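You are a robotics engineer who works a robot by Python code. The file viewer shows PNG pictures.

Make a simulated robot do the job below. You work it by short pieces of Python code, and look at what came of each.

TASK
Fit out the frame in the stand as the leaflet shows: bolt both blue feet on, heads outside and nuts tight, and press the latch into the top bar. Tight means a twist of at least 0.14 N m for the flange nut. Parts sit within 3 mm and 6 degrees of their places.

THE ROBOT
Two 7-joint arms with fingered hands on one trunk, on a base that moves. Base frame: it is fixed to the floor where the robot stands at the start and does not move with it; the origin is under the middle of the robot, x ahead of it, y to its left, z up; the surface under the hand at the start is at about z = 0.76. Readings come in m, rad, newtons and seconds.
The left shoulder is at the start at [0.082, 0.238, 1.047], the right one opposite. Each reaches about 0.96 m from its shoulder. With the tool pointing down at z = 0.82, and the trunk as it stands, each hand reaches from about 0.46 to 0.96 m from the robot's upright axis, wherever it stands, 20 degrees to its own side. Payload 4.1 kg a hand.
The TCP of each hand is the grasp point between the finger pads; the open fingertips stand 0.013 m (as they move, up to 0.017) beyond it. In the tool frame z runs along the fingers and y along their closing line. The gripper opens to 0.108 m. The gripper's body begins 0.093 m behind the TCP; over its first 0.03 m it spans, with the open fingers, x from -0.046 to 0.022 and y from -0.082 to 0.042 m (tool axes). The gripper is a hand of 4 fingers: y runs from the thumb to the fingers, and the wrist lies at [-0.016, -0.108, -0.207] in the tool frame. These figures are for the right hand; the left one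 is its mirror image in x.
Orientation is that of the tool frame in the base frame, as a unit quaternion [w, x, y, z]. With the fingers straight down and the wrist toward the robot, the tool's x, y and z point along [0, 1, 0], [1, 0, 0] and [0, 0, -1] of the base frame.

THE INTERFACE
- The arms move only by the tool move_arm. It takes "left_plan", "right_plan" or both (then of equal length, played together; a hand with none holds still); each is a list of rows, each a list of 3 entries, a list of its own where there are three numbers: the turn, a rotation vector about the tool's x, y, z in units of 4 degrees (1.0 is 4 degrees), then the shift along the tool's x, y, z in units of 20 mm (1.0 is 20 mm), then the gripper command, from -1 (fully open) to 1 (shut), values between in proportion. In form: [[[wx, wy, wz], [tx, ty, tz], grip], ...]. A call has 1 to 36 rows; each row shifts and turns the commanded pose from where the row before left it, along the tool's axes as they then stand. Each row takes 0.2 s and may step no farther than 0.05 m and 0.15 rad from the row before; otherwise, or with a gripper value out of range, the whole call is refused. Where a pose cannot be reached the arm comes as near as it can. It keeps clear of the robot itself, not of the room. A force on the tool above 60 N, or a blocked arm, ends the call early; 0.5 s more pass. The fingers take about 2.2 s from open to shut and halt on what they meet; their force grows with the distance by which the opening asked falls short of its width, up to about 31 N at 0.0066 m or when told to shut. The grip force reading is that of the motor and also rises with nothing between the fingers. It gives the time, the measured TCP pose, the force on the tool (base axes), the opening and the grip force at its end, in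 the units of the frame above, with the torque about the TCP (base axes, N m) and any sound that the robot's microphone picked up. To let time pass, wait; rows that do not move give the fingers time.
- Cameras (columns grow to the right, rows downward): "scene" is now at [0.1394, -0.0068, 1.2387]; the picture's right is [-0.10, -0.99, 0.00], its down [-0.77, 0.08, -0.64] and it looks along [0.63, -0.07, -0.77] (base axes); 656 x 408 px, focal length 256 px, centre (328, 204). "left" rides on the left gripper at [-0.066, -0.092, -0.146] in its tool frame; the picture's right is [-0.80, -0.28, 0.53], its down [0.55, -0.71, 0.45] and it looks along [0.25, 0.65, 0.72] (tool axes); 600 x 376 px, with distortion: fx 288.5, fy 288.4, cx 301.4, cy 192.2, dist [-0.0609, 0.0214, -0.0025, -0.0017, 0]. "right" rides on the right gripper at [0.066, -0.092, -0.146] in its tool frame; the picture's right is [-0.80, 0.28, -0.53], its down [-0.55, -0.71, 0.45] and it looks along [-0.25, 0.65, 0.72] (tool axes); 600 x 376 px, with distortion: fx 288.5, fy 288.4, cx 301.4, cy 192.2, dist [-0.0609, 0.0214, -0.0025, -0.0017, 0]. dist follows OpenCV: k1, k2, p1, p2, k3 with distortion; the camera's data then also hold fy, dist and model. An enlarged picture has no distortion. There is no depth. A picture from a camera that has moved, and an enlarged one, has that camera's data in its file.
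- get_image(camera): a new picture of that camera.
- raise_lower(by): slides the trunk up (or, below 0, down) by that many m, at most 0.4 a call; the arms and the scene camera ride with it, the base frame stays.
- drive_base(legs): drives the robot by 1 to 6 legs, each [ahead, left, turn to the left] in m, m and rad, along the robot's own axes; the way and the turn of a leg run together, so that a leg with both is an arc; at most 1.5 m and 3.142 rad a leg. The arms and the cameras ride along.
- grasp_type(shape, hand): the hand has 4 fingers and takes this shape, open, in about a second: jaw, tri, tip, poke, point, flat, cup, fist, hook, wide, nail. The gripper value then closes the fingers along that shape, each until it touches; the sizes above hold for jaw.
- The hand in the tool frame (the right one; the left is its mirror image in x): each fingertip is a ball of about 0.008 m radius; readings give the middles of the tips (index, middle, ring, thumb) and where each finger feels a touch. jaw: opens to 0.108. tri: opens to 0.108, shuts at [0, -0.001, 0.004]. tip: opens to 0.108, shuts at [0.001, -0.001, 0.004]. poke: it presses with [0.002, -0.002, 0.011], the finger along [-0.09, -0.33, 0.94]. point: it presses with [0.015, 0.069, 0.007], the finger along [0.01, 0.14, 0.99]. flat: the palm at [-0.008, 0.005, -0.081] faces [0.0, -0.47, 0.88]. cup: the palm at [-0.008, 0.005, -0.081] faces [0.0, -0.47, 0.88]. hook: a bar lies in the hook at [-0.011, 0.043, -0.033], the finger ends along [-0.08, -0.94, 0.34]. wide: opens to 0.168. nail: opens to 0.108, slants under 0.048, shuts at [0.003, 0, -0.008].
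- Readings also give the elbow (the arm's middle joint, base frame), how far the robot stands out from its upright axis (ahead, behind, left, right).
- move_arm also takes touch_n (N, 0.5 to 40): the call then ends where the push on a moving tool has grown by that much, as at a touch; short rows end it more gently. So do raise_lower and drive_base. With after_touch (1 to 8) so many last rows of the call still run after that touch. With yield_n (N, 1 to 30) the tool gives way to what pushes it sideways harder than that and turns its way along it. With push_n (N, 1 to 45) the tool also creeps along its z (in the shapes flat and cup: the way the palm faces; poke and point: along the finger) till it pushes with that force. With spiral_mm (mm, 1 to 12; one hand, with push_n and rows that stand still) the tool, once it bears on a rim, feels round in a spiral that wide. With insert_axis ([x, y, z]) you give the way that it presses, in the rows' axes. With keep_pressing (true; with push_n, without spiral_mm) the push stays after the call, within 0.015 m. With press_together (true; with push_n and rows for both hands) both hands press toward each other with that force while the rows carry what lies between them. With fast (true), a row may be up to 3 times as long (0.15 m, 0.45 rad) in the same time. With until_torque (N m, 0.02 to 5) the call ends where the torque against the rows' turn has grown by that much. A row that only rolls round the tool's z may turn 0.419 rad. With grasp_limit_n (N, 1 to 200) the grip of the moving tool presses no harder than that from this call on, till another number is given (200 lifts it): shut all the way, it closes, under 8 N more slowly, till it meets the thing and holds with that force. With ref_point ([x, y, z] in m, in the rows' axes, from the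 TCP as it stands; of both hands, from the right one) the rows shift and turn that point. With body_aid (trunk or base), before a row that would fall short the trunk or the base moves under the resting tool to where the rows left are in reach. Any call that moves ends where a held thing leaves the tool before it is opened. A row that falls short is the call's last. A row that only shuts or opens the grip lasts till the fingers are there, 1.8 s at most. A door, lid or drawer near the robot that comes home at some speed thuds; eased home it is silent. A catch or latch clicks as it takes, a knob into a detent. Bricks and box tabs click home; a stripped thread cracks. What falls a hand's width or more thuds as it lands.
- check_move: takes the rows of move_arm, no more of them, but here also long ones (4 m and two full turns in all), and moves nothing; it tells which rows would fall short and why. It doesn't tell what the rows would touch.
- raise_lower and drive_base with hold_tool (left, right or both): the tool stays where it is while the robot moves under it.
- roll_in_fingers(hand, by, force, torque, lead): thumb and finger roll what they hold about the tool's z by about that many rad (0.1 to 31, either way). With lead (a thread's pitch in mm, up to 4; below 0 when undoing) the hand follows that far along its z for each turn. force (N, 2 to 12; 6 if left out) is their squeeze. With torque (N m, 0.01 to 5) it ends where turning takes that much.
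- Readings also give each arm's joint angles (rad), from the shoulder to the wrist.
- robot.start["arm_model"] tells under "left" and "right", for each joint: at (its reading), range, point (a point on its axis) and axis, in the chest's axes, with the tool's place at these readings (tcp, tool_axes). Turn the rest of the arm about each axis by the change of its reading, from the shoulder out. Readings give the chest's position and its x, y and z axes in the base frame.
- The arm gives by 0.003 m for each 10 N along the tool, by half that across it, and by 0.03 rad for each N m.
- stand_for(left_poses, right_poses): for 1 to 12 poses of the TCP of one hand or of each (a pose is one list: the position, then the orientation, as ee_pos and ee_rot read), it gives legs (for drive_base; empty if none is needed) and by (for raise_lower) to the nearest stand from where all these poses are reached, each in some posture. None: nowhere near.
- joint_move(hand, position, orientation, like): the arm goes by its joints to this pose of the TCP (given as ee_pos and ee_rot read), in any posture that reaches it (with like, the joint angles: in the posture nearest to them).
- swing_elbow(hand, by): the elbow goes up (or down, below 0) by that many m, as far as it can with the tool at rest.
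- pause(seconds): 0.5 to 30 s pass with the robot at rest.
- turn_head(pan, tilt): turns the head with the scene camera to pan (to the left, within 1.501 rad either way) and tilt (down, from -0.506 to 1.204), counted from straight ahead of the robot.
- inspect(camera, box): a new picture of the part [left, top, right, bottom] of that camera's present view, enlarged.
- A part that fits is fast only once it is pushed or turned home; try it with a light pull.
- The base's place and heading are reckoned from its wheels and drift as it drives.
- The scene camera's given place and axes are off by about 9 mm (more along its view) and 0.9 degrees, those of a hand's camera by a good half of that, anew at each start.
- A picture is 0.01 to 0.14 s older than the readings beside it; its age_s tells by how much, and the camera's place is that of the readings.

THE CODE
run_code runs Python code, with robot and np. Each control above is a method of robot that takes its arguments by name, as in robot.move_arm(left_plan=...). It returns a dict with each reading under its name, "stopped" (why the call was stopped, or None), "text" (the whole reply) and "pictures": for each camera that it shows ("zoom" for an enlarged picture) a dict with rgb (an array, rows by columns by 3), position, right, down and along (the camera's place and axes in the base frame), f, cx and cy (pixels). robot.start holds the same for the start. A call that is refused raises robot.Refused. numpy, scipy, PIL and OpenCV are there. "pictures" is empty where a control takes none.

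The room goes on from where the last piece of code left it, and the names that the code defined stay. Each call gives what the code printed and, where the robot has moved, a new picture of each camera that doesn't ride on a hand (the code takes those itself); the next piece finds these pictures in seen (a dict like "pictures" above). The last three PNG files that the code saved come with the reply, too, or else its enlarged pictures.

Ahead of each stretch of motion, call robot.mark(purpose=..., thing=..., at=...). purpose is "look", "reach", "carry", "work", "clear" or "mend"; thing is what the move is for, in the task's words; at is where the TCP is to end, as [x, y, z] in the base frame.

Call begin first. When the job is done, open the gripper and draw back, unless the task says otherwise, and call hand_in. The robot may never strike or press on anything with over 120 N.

Request:
begin()

```text
The code runs in /workdir/runs/start0.
t: 0.0
left_ee_pos: [0.5336, 0.4128, 1.0248]
left_ee_rot: [-0.001, 0.707, 0.707, 0.0]
left_force: [0.9, 0.0, -0.1]
left_torque: [0.02, 0.01, 0.01]
left_finger_gap: 0.1075
left_grip_force: 0.0
left_shape: jaw
left_fingertips: [[-0.0094, 0.0615, 0.0039], [0.01, 0.0618, 0.0044], [0.0279, 0.0617, 0.0], [0.006, -0.0606, 0.0022]]
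left_joint angles: [0.599, 1.447, 0.012, 2.244, 1.389, -1.641, 0.827]
left_elbow: [0.1966, 0.6025, 1.0461]
right_ee_pos: [0.6721, -0.0408, 0.9855]
right_ee_rot: [-0.001, 0.707, 0.708, 0.001]
right_force: [0.1, 0.5, 0.4]
right_torque: [0.04, -0.05, 0.01]
right_finger_gap: 0.1074
right_grip_force: 0.2
right_shape: jaw
right_fingertips: [[0.0092, 0.0608, 0.0041], [-0.0102, 0.0614, 0.0042], [-0.0284, 0.062, -0.0002], [-0.0075, -0.0609, 0.0019]]
right_joint angles: [1.672, 0.787, -1.152, 1.529, -1.929, 1.475, -2.046]
right_elbow: [0.4424, -0.3653, 1.1565]
trunk travel left (down, up): [-0.55, 0.39]
robot x, y, heading: [-0.001, 0.0008, 0.002]
stands out: [0.755, 0.289, 0.685, 0.435]
chest position: [0.0039, 0.0025, 1.0423]
chest axes: [[1.0, 0.0, -0.004], [0.0, 1.0, -0.0014], [0.004, 0.0014, 1.0]]
head pan, tilt: [-0.101, 0.878]
at 0 s; pictures: scene
```

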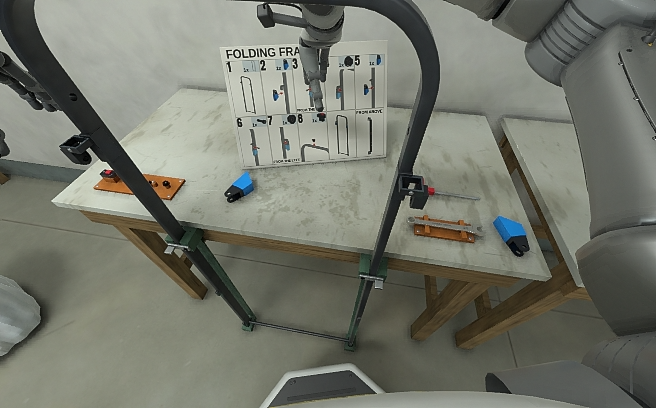

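```python
from PIL import Image
import json
print(robot.start.keys())
print({k:v for k,v in robot.start['pictures']['scene'].items() if k!='rgb'})
print(robot.start['arm_model'])
r=robot.inspect(camera='scene', box=[210,35,400,175])
print(r.keys(), r['text'])
print({k:(v if k!='rgb' else v.shape) for k,v in r['pictures']['zoom'].items()})
```

```text
dict_keys(['stopped', 'text', 't', 'left_ee_pos', 'left_ee_rot', 'left_force', 'left_torque', 'left_finger_gap', 'left_grip_force', 'left_shape', 'left_fingertips', 'left_joint angles', 'left_elbow', 'right_ee_pos', 'right_ee_rot', 'right_force', 'right_torque', 'right_finger_gap', 'right_grip_force', 'right_shape', 'right_fingertips', 'right_joint angles', 'right_elbow', 'trunk travel left (down, up)', 'robot x, y, heading', 'stands out', 'chest position', 'chest axes', 'head pan, tilt', 'pictures', 'arm_model'])
{'position': array([ 0.1394, -0.0068,  1.2387]), 'right': array([-0.1007, -0.9949,  0.0018]), 'down': array([-0.7678,  0.0766, -0.6361]), 'along': array([ 0.6327, -0.0654, -0.7716]), 'f': 255.5, 'cx': 328.0, 'cy': 204.0, 'age_s': 0.028}
{'left': {'at': [0.59778, 1.4467, 0.01292, 2.2438, 1.38858, -1.64113, 0.82659], 'range': [[-1.15192, 2.96706], [-0.40143, 2.56563], [-2.56563, 2.56563], [0.03491, 2.51327], [-2.86234, 2.86234], [-2.00713, 2.00713], [-3.00197, 3.00197]], 'point': [[0.0659, 0.1642, 0.0008], [0.0781, 0.2367, 0.0045], [0.1047, 0.3482, -0.0016], [0.1926, 0.6034, 0.0015], [0.2667, 0.5465, 0.0601], [0.4159, 0.4258, 0.1936], [0.4493, 0.4259, 0.1499]], 'axis': [[0.0012, -0.9549, -0.2968], [0.8244, -0.1671, 0.5407], [-0.2318, -0.9713, 0.0533], [0.5269, -0.1714, -0.8325], [-0.4949, 0.7344, -0.4645], [-0.5841, -0.6769, -0.4479], [-0.607, -0.002, 0.7947]], 'slides': [False, False, False, False, False, False, False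], 'tcp': [0.5255, 0.4101, -0.0127], 'tool_axes': [[-0.0007, 1.0, 0.002], [1.0, 0.0007, 0.0065], [0.0065, 0.002, -1.0]]}, 'right': {'at': [1.67203, 0.78749, -1.15192, 1.52961, -1.92859, 1.47428, -2.04535], 'range': [[-1.15192, 2.96706], [-0.40143, 2.56563], [-2.56563, 2.56563], [0.03491, 2.51327], [-2.86234, 2.86234], [-2.00713, 2.00713], [-3.00197, 3.00197]], 'point': [[0.0659, -0.1671, 0.0003], [0.0874, -0.2337, 0.0232], [0.1883, -0.2821, 0.0492], [0.4357, -0.3665, 0.116], [0.5072, -0.2875, 0.1442], [0.5554, -0.059, 0.1543], [0.5888, -0.0589, 0.1105]], 'axis': [[-0.0012, -0.9558, 0.2942], [0.1048, -0.2927, -0.9505], [0.8781, -0.4214, 0.2266], [-0.2857, -0.0817, 0.9548], [0.4198, 0.885, 0.2013], [-0.7069, 0.4579, -0.539], [0.607, 0.0017, -0.7947]], 'slides': [False, False, False, False, False, False, False], 'tcp': [0.665, -0.0423, -0.052], 'tool_axes': [[-0.0002, 1.0, 0.002], [1.0, 0.0002, 0.0065], [0.0065, 0.002, -1.0]]}}
dict_keys(['stopped', 'text', '2.91 times; it has an f, cx and cy of its own', 'pictures']) 2.91 times; it has an f, cx and cy of its own
{'position': array([ 0.1394, -0.0068,  1.2387]), 'right': array([-0.1007, -0.9949,  0.0018]), 'down': array([-0.7678,  0.0766, -0.6361]), 'along': array([ 0.6327, -0.0654, -0.7716]), 'f': 744.6, 'cx': 395.0, 'cy': 492.5, 'age_s': 0.028, 'rgb': (408, 656, 3)}
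at 0 s; pictures: 002_zoom.png
```

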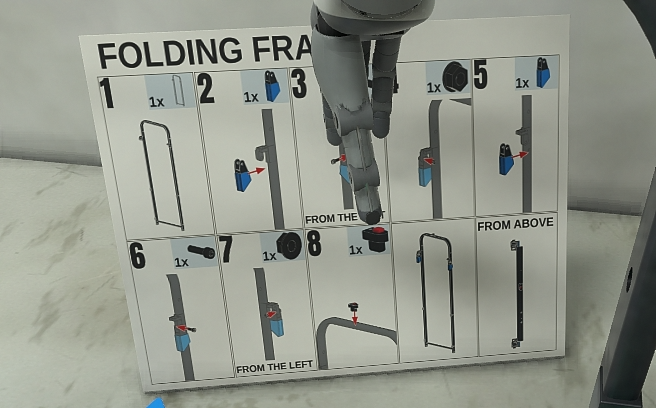

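```python
import cv2
def save(p,name,scale=1):
    im=Image.fromarray(p['rgb'] if isinstance(p,dict) else p)
    if scale!=1: im=im.resize((int(im.width*scale),int(im.height*scale)),Image.LANCZOS)
    im.save(name)
def zoom(cam,box,name=None,scale=1):
    r=robot.inspect(camera=cam,box=[int(b) for b in box]); p=r['pictures']['zoom']
    if name: save(p,name,scale)
    return p
def img(cam,name=None,scale=1):
    r=robot.get_image(camera=cam); p=r['pictures'][cam]
    if name: save(p,name,scale)
    return p
pr=img('right','r.png',2); pl=img('left','l.png',2)
print({k:v for k,v in pr.items() if k!='rgb'})
```

```text
{'position': array([0.5821, 0.0269, 1.1334]), 'right': array([ 0.2848, -0.7969,  0.5328]), 'down': array([-0.7056, -0.5504, -0.4462]), 'along': array([ 0.6489, -0.2488, -0.7191]), 'f': 288.5, 'cx': 301.4, 'cy': 192.2, 'fy': 288.4, 'dist': array([-0.0609,  0.0214, -0.0025, -0.0017,  0.    ]), 'model': 'radial', 'age_s': 0.035}
at 0 s; pictures: r.png, l.png
```

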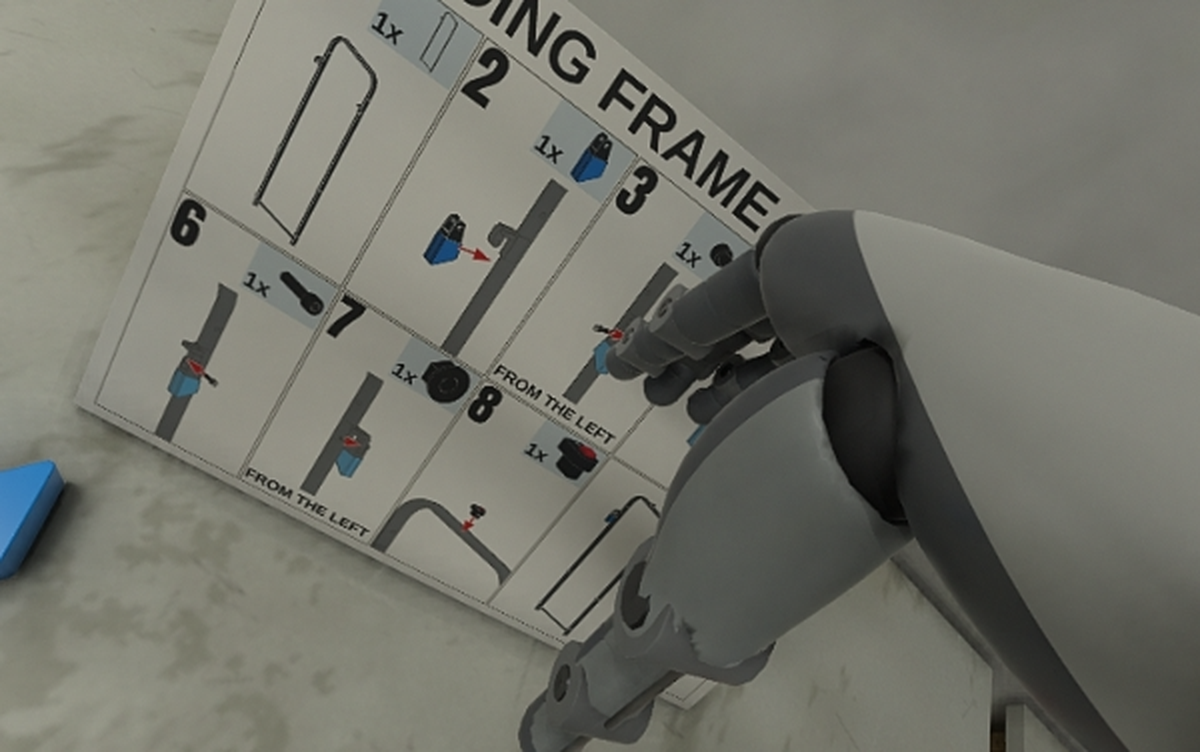

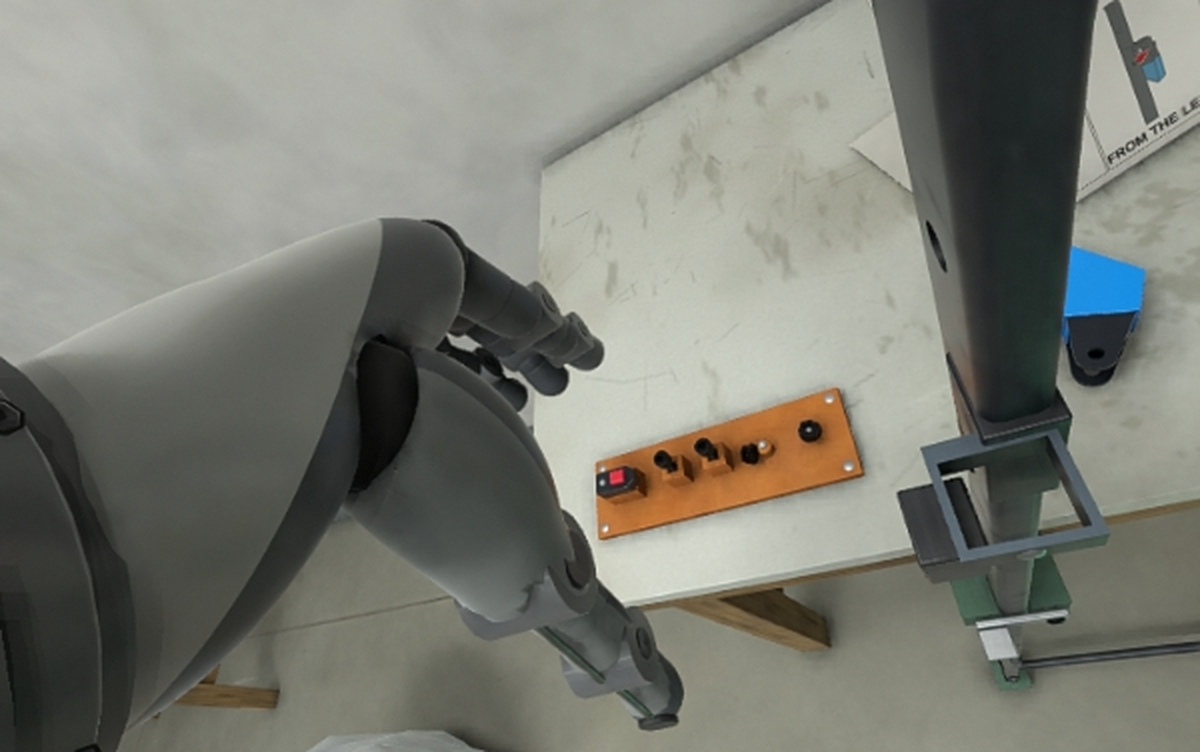

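```python
a=zoom('right',[190,10,320,170],'a.png',2)
b=zoom('right',[260,80,380,230],'b.png',2)
c=zoom('right',[40,90,240,280],'c.png',2)
```

```text
at 0 s; pictures: a.png, b.png, c.png
```

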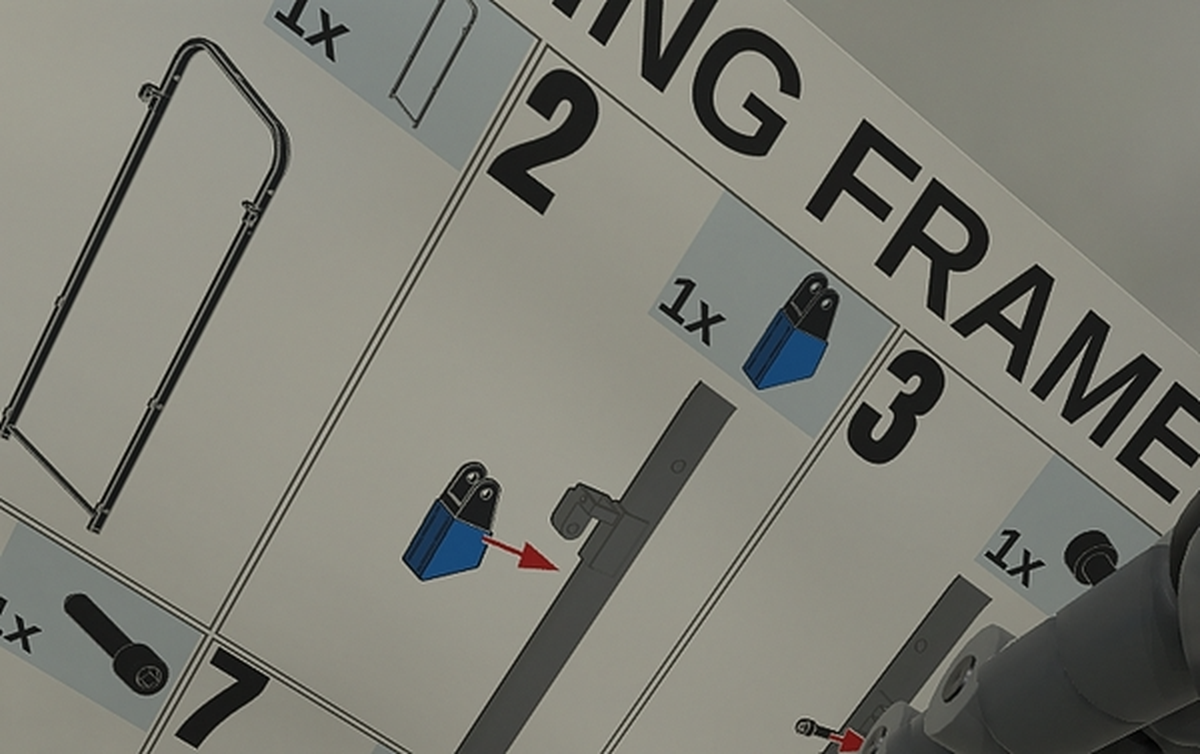

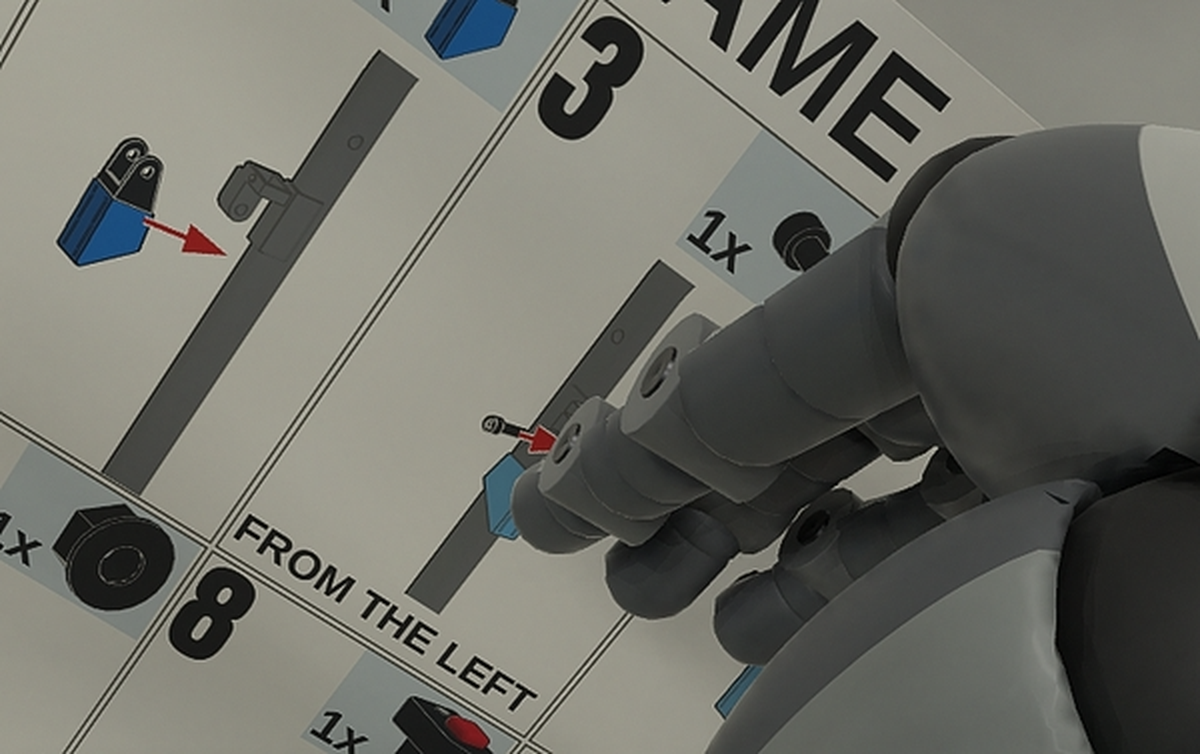

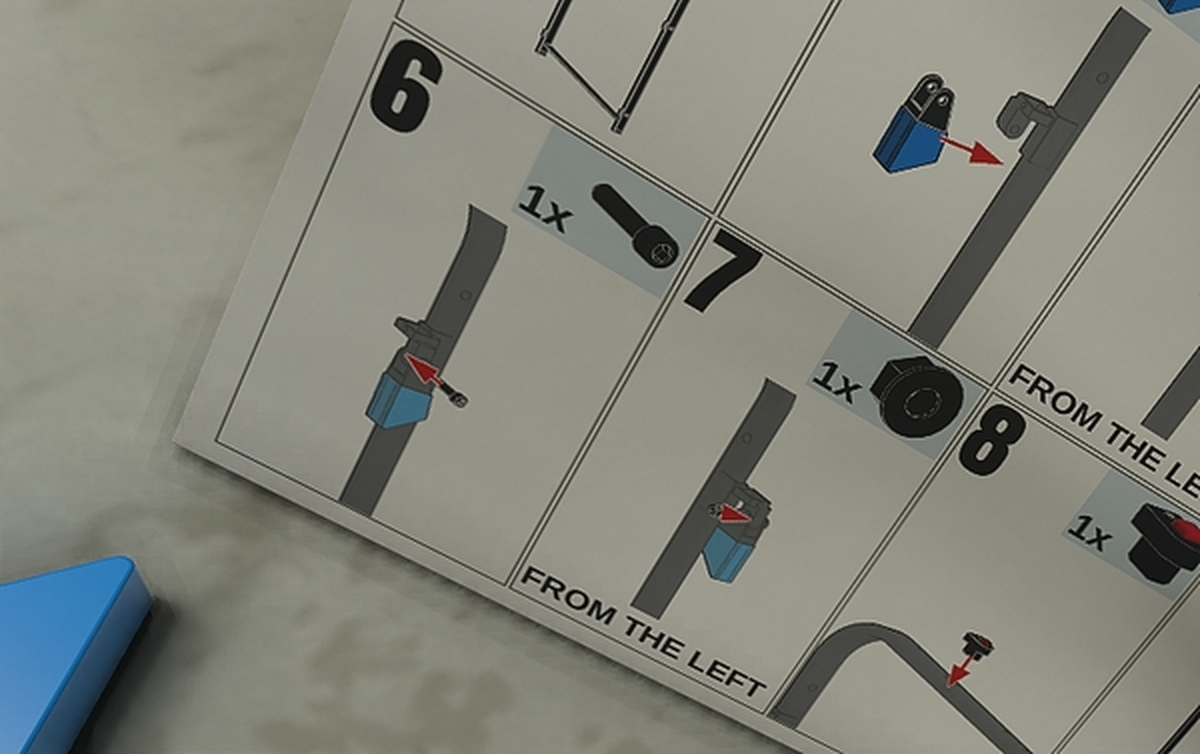

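```python
a=zoom('scene',[325,48,395,112],'a.png',2)
b=zoom('scene',[322,105,395,165],'b.png',2)
c=zoom('scene',[235,108,335,170],'c.png',2)
```

```text
at 0 s; pictures: a.png, b.png, c.png
```

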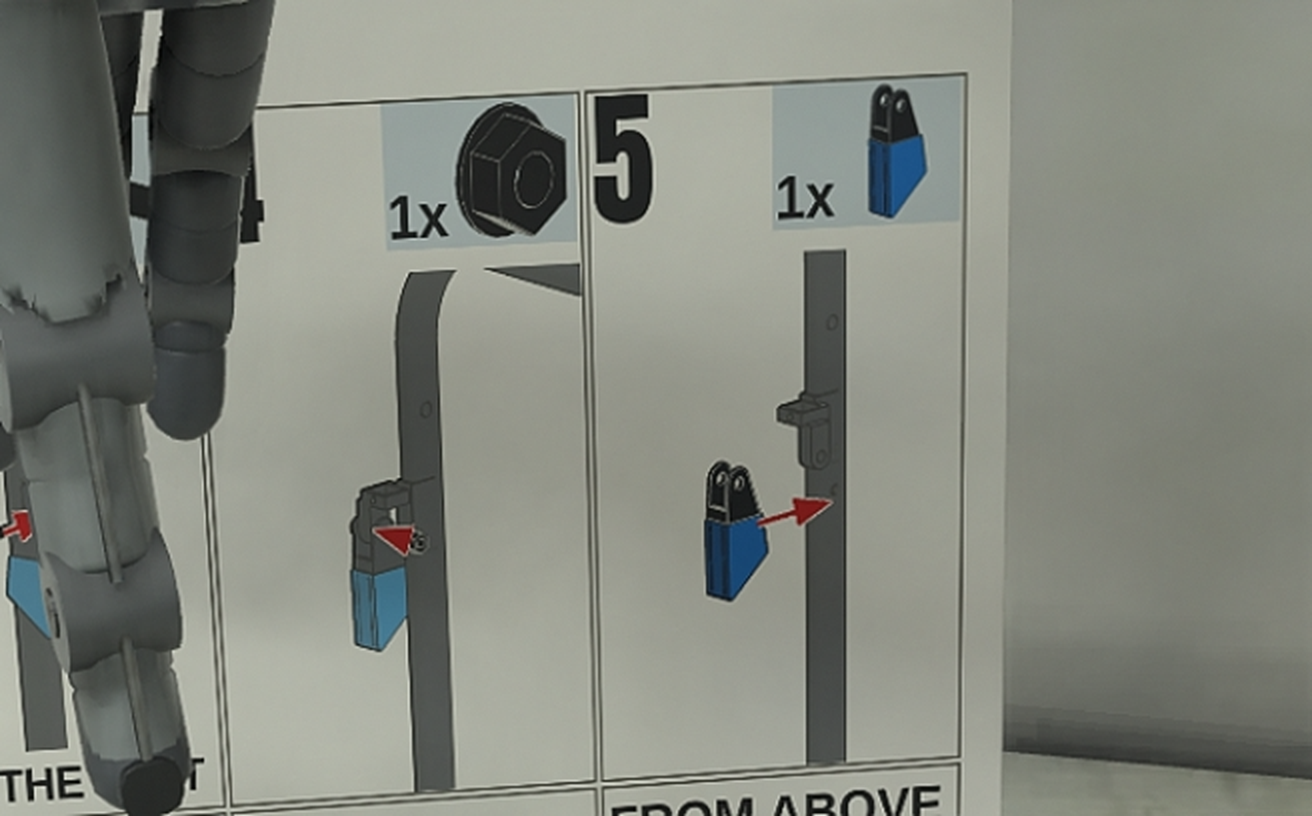

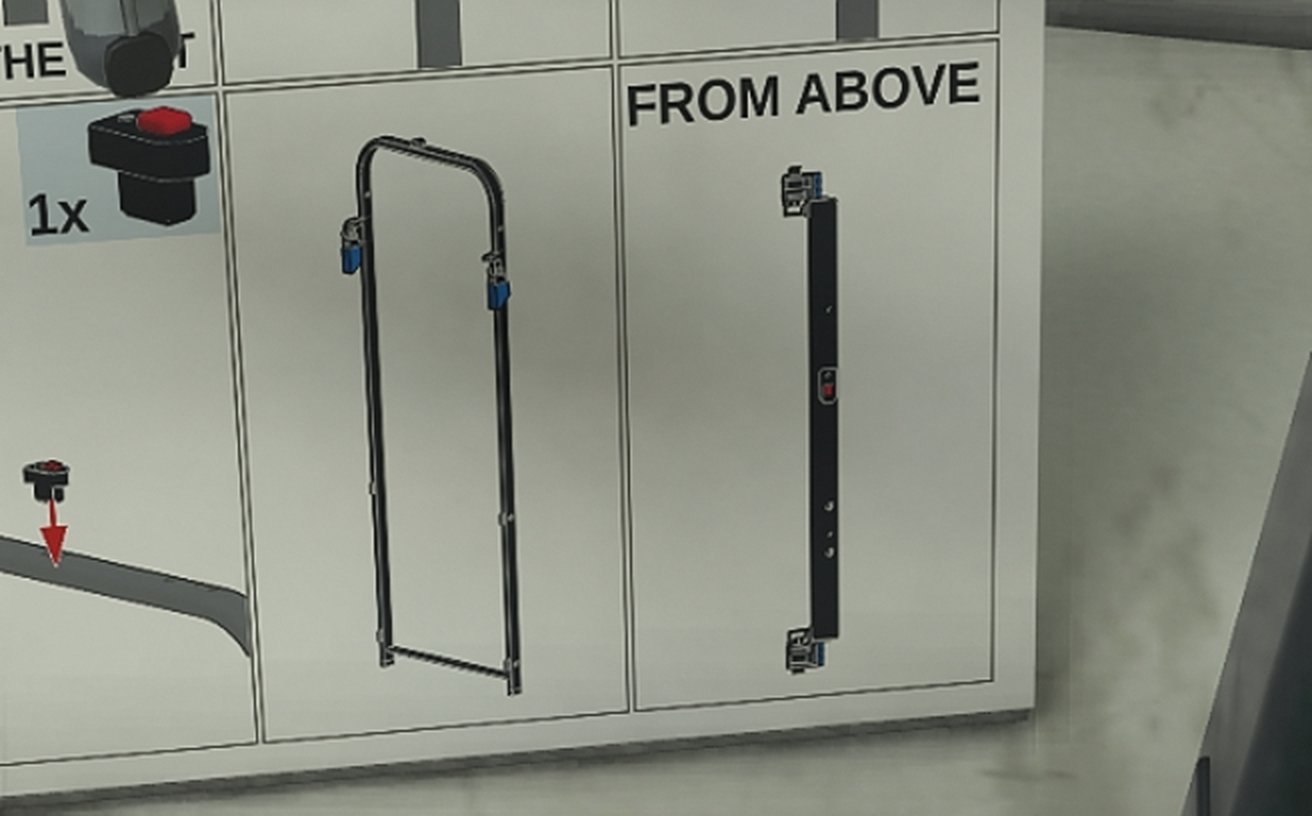

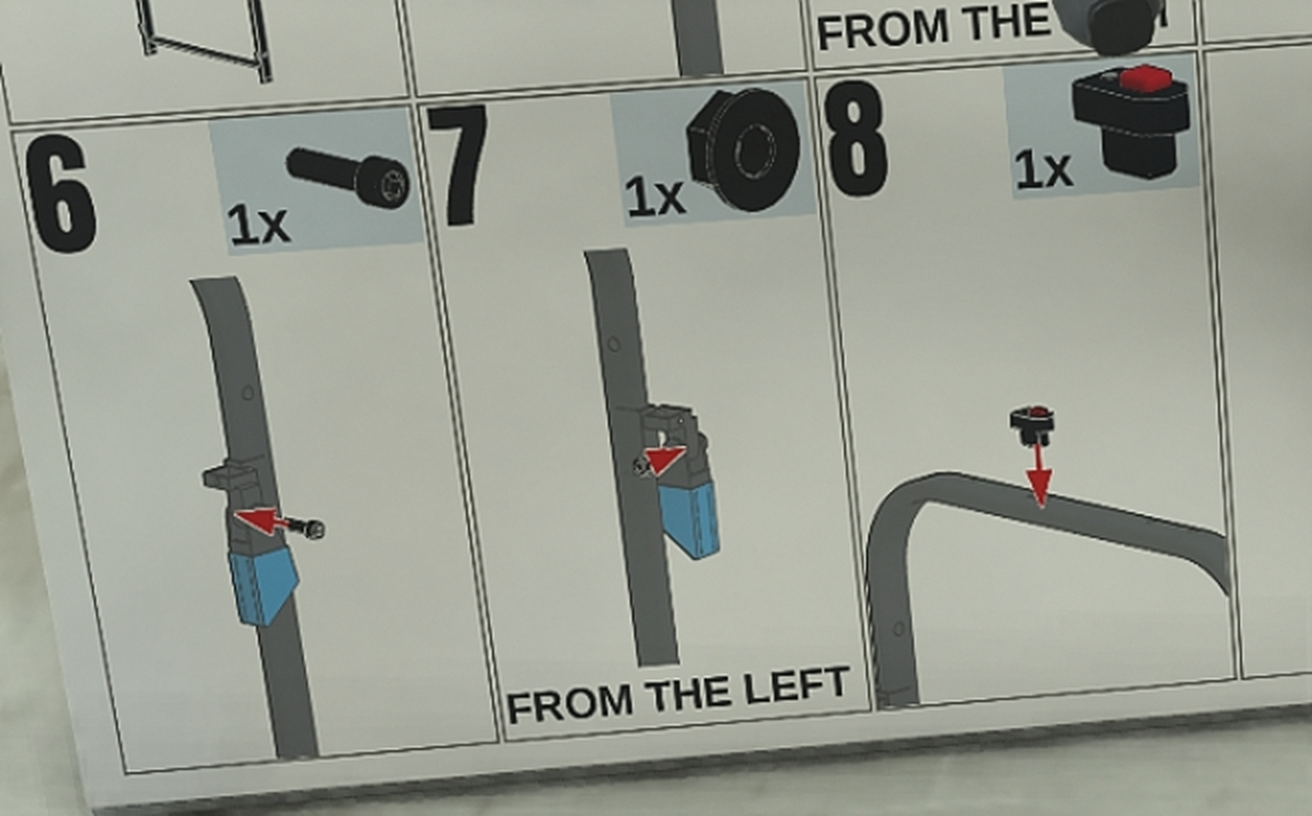

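```python
a=zoom('scene',[40,110,140,190],'a.png',2)
b=zoom('scene',[375,155,475,235],'b.png',2)
c=zoom('left',[280,170,450,290],'c.png',2)
```

```text
at 0 s; pictures: a.png, b.png, c.png
```

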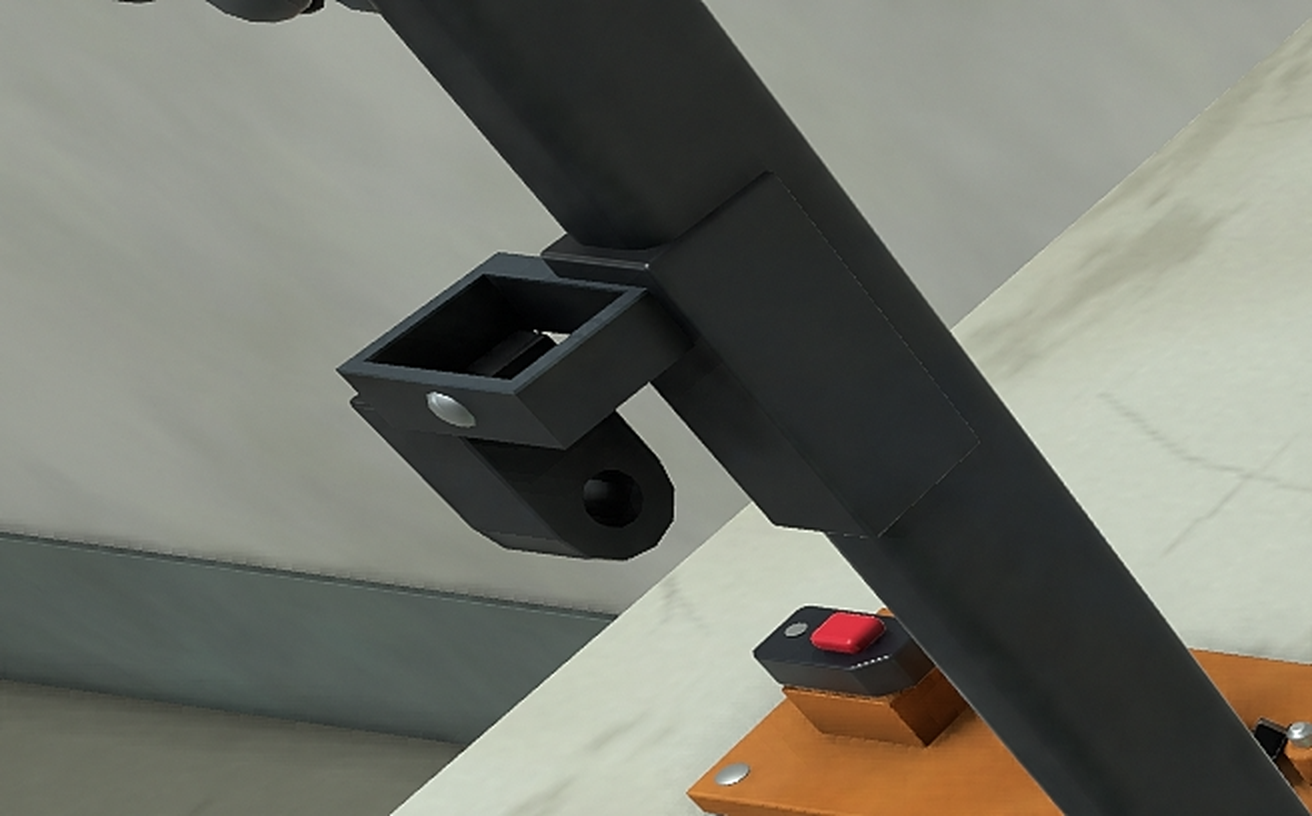

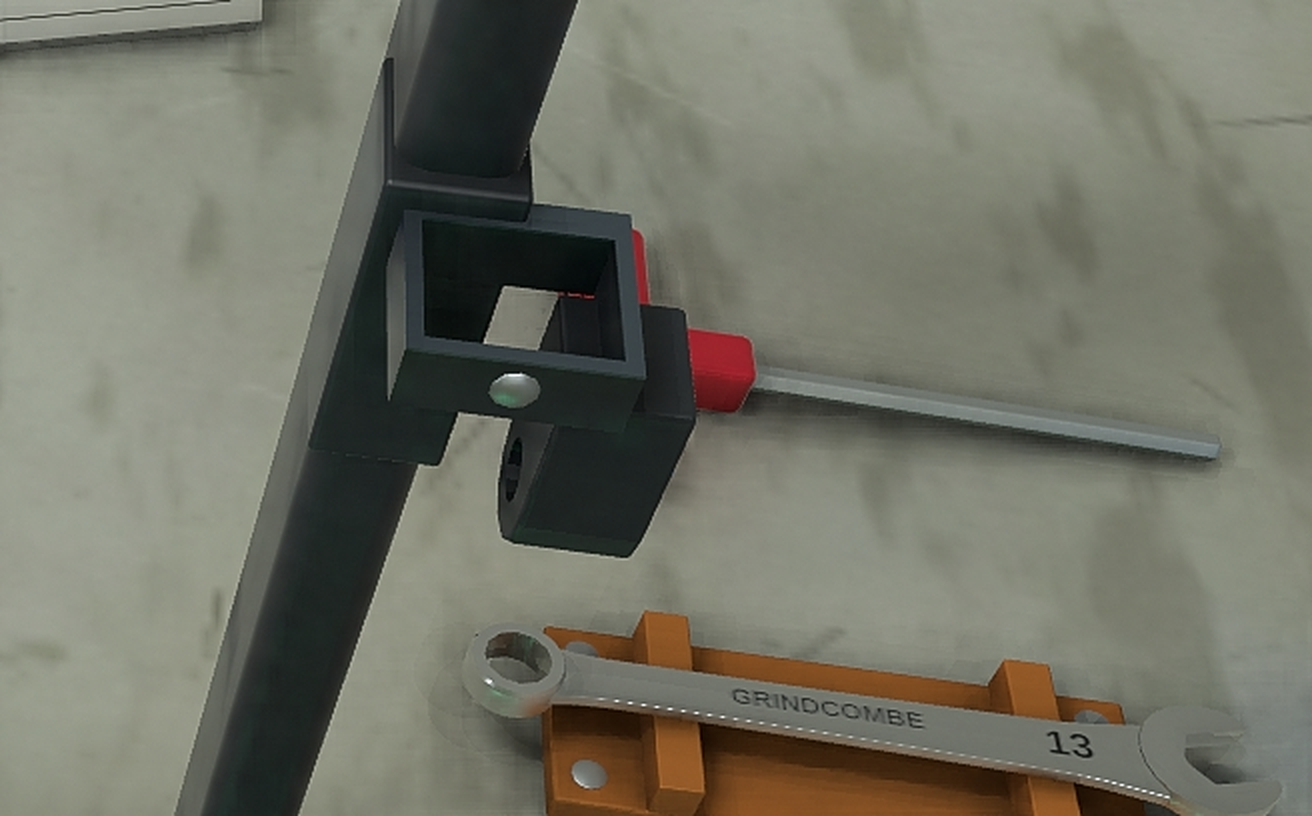

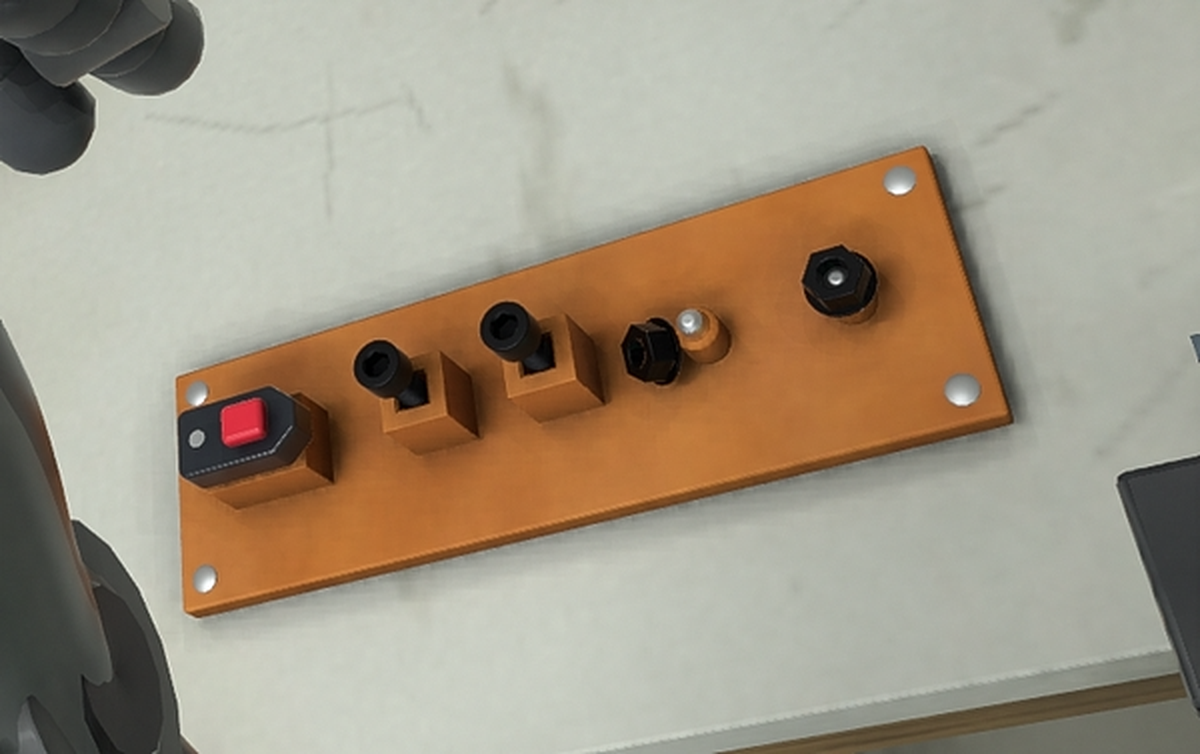

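```python
a=zoom('left',[430,160,590,330],'a.png',2)
b=zoom('scene',[400,190,540,270],'b.png',2)
c=zoom('scene',[200,160,280,215],'c.png',2)
```

```text
at 0 s; pictures: a.png, b.png, c.png
```

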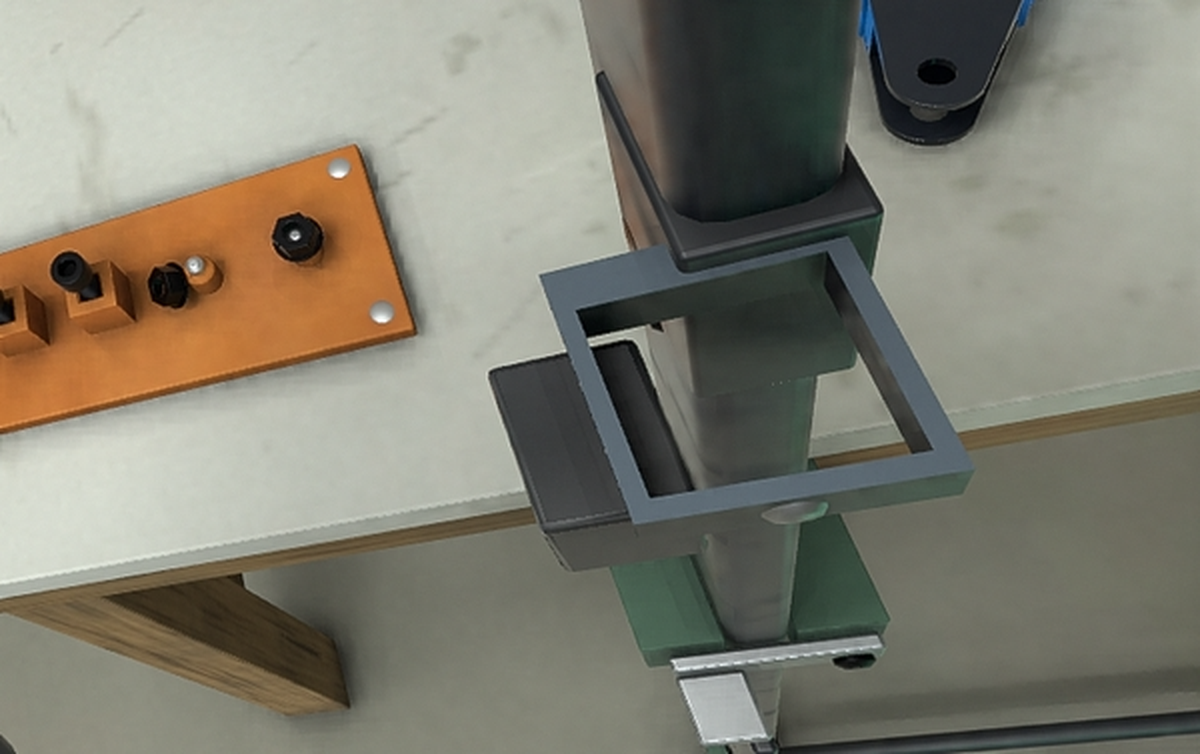

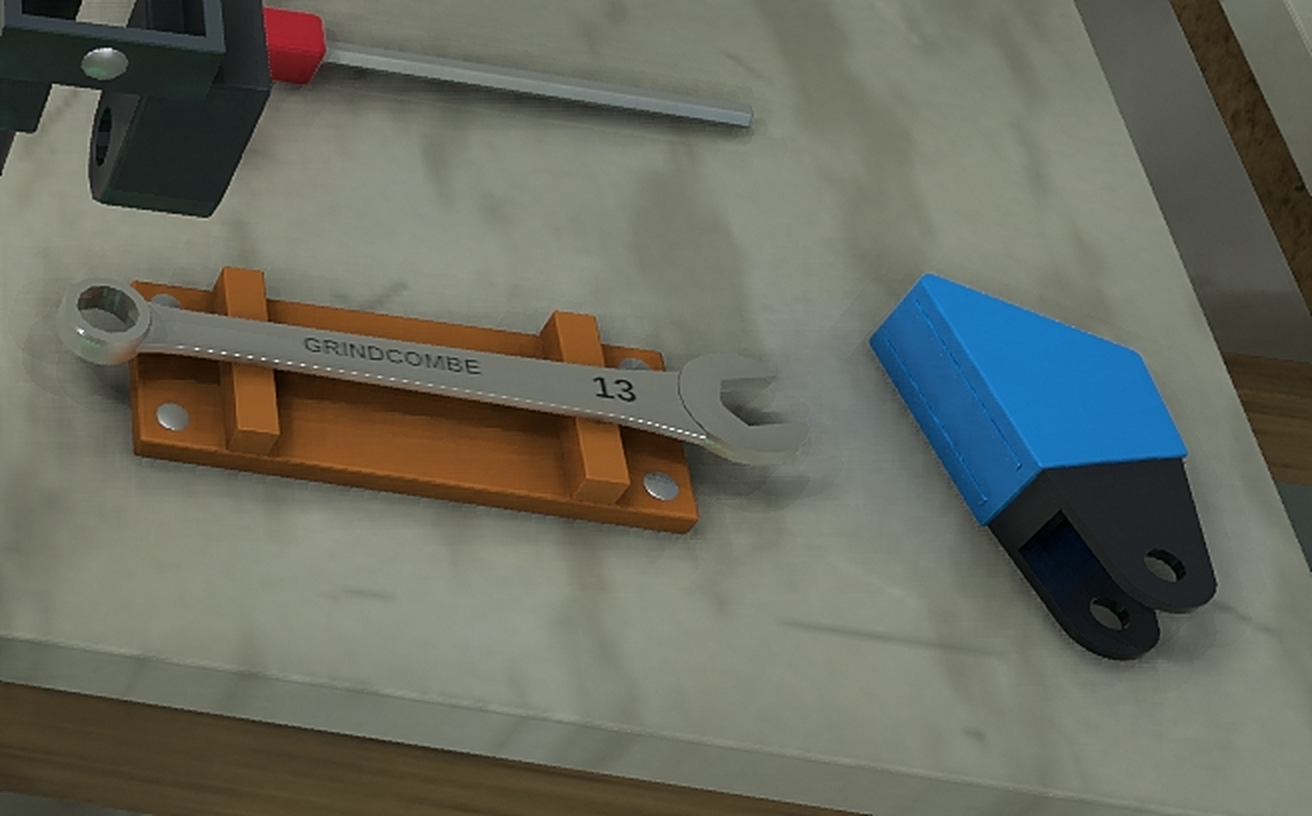

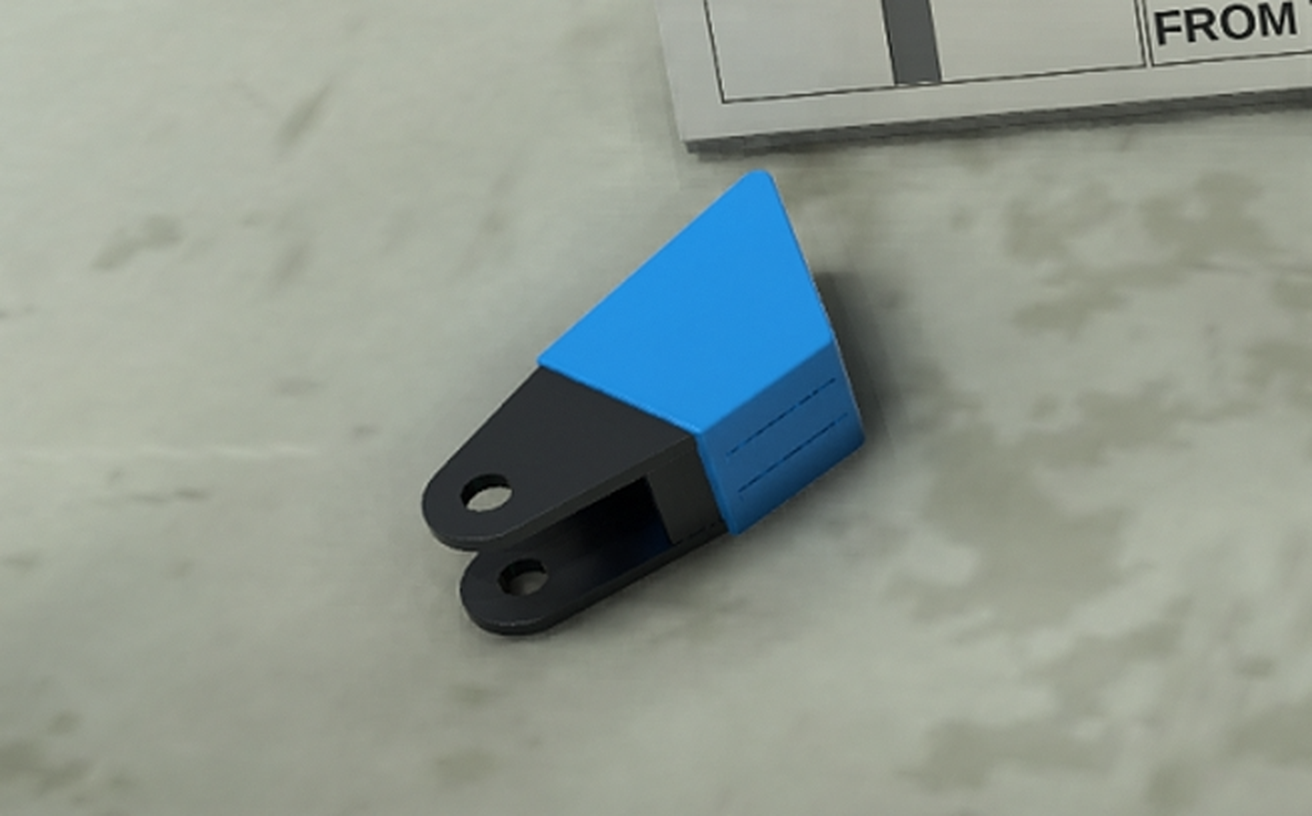

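```python
from scipy.spatial.transform import Rotation as R
np.set_printoptions(precision=4,suppress=True,linewidth=160)
def ray(p,u,v,s=1):
    # pixel in a picture saved at scale s
    u=(u+0.5)/s-0.5 if s!=1 else u; v=(v+0.5)/s-0.5 if s!=1 else v
    if 'dist' in p and p['dist'] is not None:
        K=np.array([[p['f'],0,p['cx']],[0,p.get('fy',p['f']),p['cy']],[0,0,1]])
        x,y=cv2.undistortPoints(np.array([[[u,v]]],float),K,np.array(p['dist']))[0,0]
    else:
        x=(u-p['cx'])/p['f']; y=(v-p['cy'])/p['f']
    d=p['along']+x*p['right']+y*p['down']
    return np.array(p['position']),d/np.linalg.norm(d)
def proj(p,X,s=1):
    X=np.atleast_2d(X)-p['position']
    z=X@p['along']; x=X@p['right']/z; y=X@p['down']/z
    if 'dist' in p and p['dist'] is not None:
        k1,k2,p1,p2,k3=p['dist']; r2=x*x+y*y; f=1+k1*r2+k2*r2*r2
        x,y=x*f+2*p1*x*y+p2*(r2+2*x*x), y*f+p1*(r2+2*y*y)+2*p2*x*y
    uv=np.c_[x*p['f']+p['cx'],y*p.get('fy',p['f'])+p['cy']]
    return (uv+0.5)*s-0.5
def tri(*rays):
    A=np.zeros((3,3));b=np.zeros(3)
    for o,d in rays:
        M=np.eye(3)-np.outer(d,d);A+=M;b+=M@o
    X=np.linalg.solve(A,b)
    return X,np.array([np.linalg.norm(np.cross(X-o,d)) for o,d in rays])
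def onz(r,z):
    o,d=r; return o+d*(z-o[2])/d[2]
def onplane(r,P,n):
    o,d=r; return o+d*((np.array(P)-o)@n)/(d@n)
S_LB=zoom('scene',[40,110,140,190]); L_LB=zoom('left',[430,160,590,330])
S_RB=zoom('scene',[375,155,475,235]); L_tray=zoom('left',[280,170,450,290])
S_tools=zoom('scene',[400,190,540,270]); S_f1=zoom('scene',[200,160,280,215])
for a,b in [((499,252),(540,275)),((648,290),(850,237)),((518,393),(973,469)),((336,370),(635,522)),((450,408),(795,512)),((651,265),(882,212))]:
    print(tri(ray(S_LB,*a,2),ray(L_LB,*b,2)))
print('tray')
for a,b in [((732,774),(205,578)),((795,629),(197,438)),((848,630),(243,421)),((1300,733),(688,320))]:
    print(tri(ray(S_LB,*a,2),ray(L_tray,*b,2)))
print('foot hole', tri(ray(S_f1,487,492,2),ray(L_LB,937,71,2)))
a=zoom('left',[355,205,395,245],'a.png',2)
S_tray=zoom('scene',[90,160,190,205],'b.png',2)
c=zoom('scene',[200,0,460,120],'c.png',2)
```

```text
(array([0.4978, 0.3305, 1.0137]), array([0.0045, 0.0045]))
(array([0.485 , 0.3039, 1.0144]), array([0.0044, 0.0044]))
(array([0.462 , 0.3108, 1.0134]), array([0.0034, 0.0034]))
(array([0.4707, 0.3388, 1.0129]), array([0.0037, 0.0037]))
(array([0.466 , 0.3249, 1.0087]), array([0.0034, 0.0034]))
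(array([0.4848, 0.301 , 1.0183]), array([0.0041, 0.0041]))
tray
(array([0.6729, 0.5471, 0.7481]), array([0.0092, 0.0092]))
(array([0.6933, 0.5213, 0.7789]), array([0.0095, 0.0095]))
(array([0.6889, 0.5057, 0.7809]), array([0.0091, 0.0091]))
(array([0.6519, 0.3896, 0.7694]), array([0.0087, 0.0087]))
foot hole (array([0.5819, 0.1878, 0.7789]), array([0.0067, 0.0067]))
at 0 s; pictures: a.png, b.png, c.png
```

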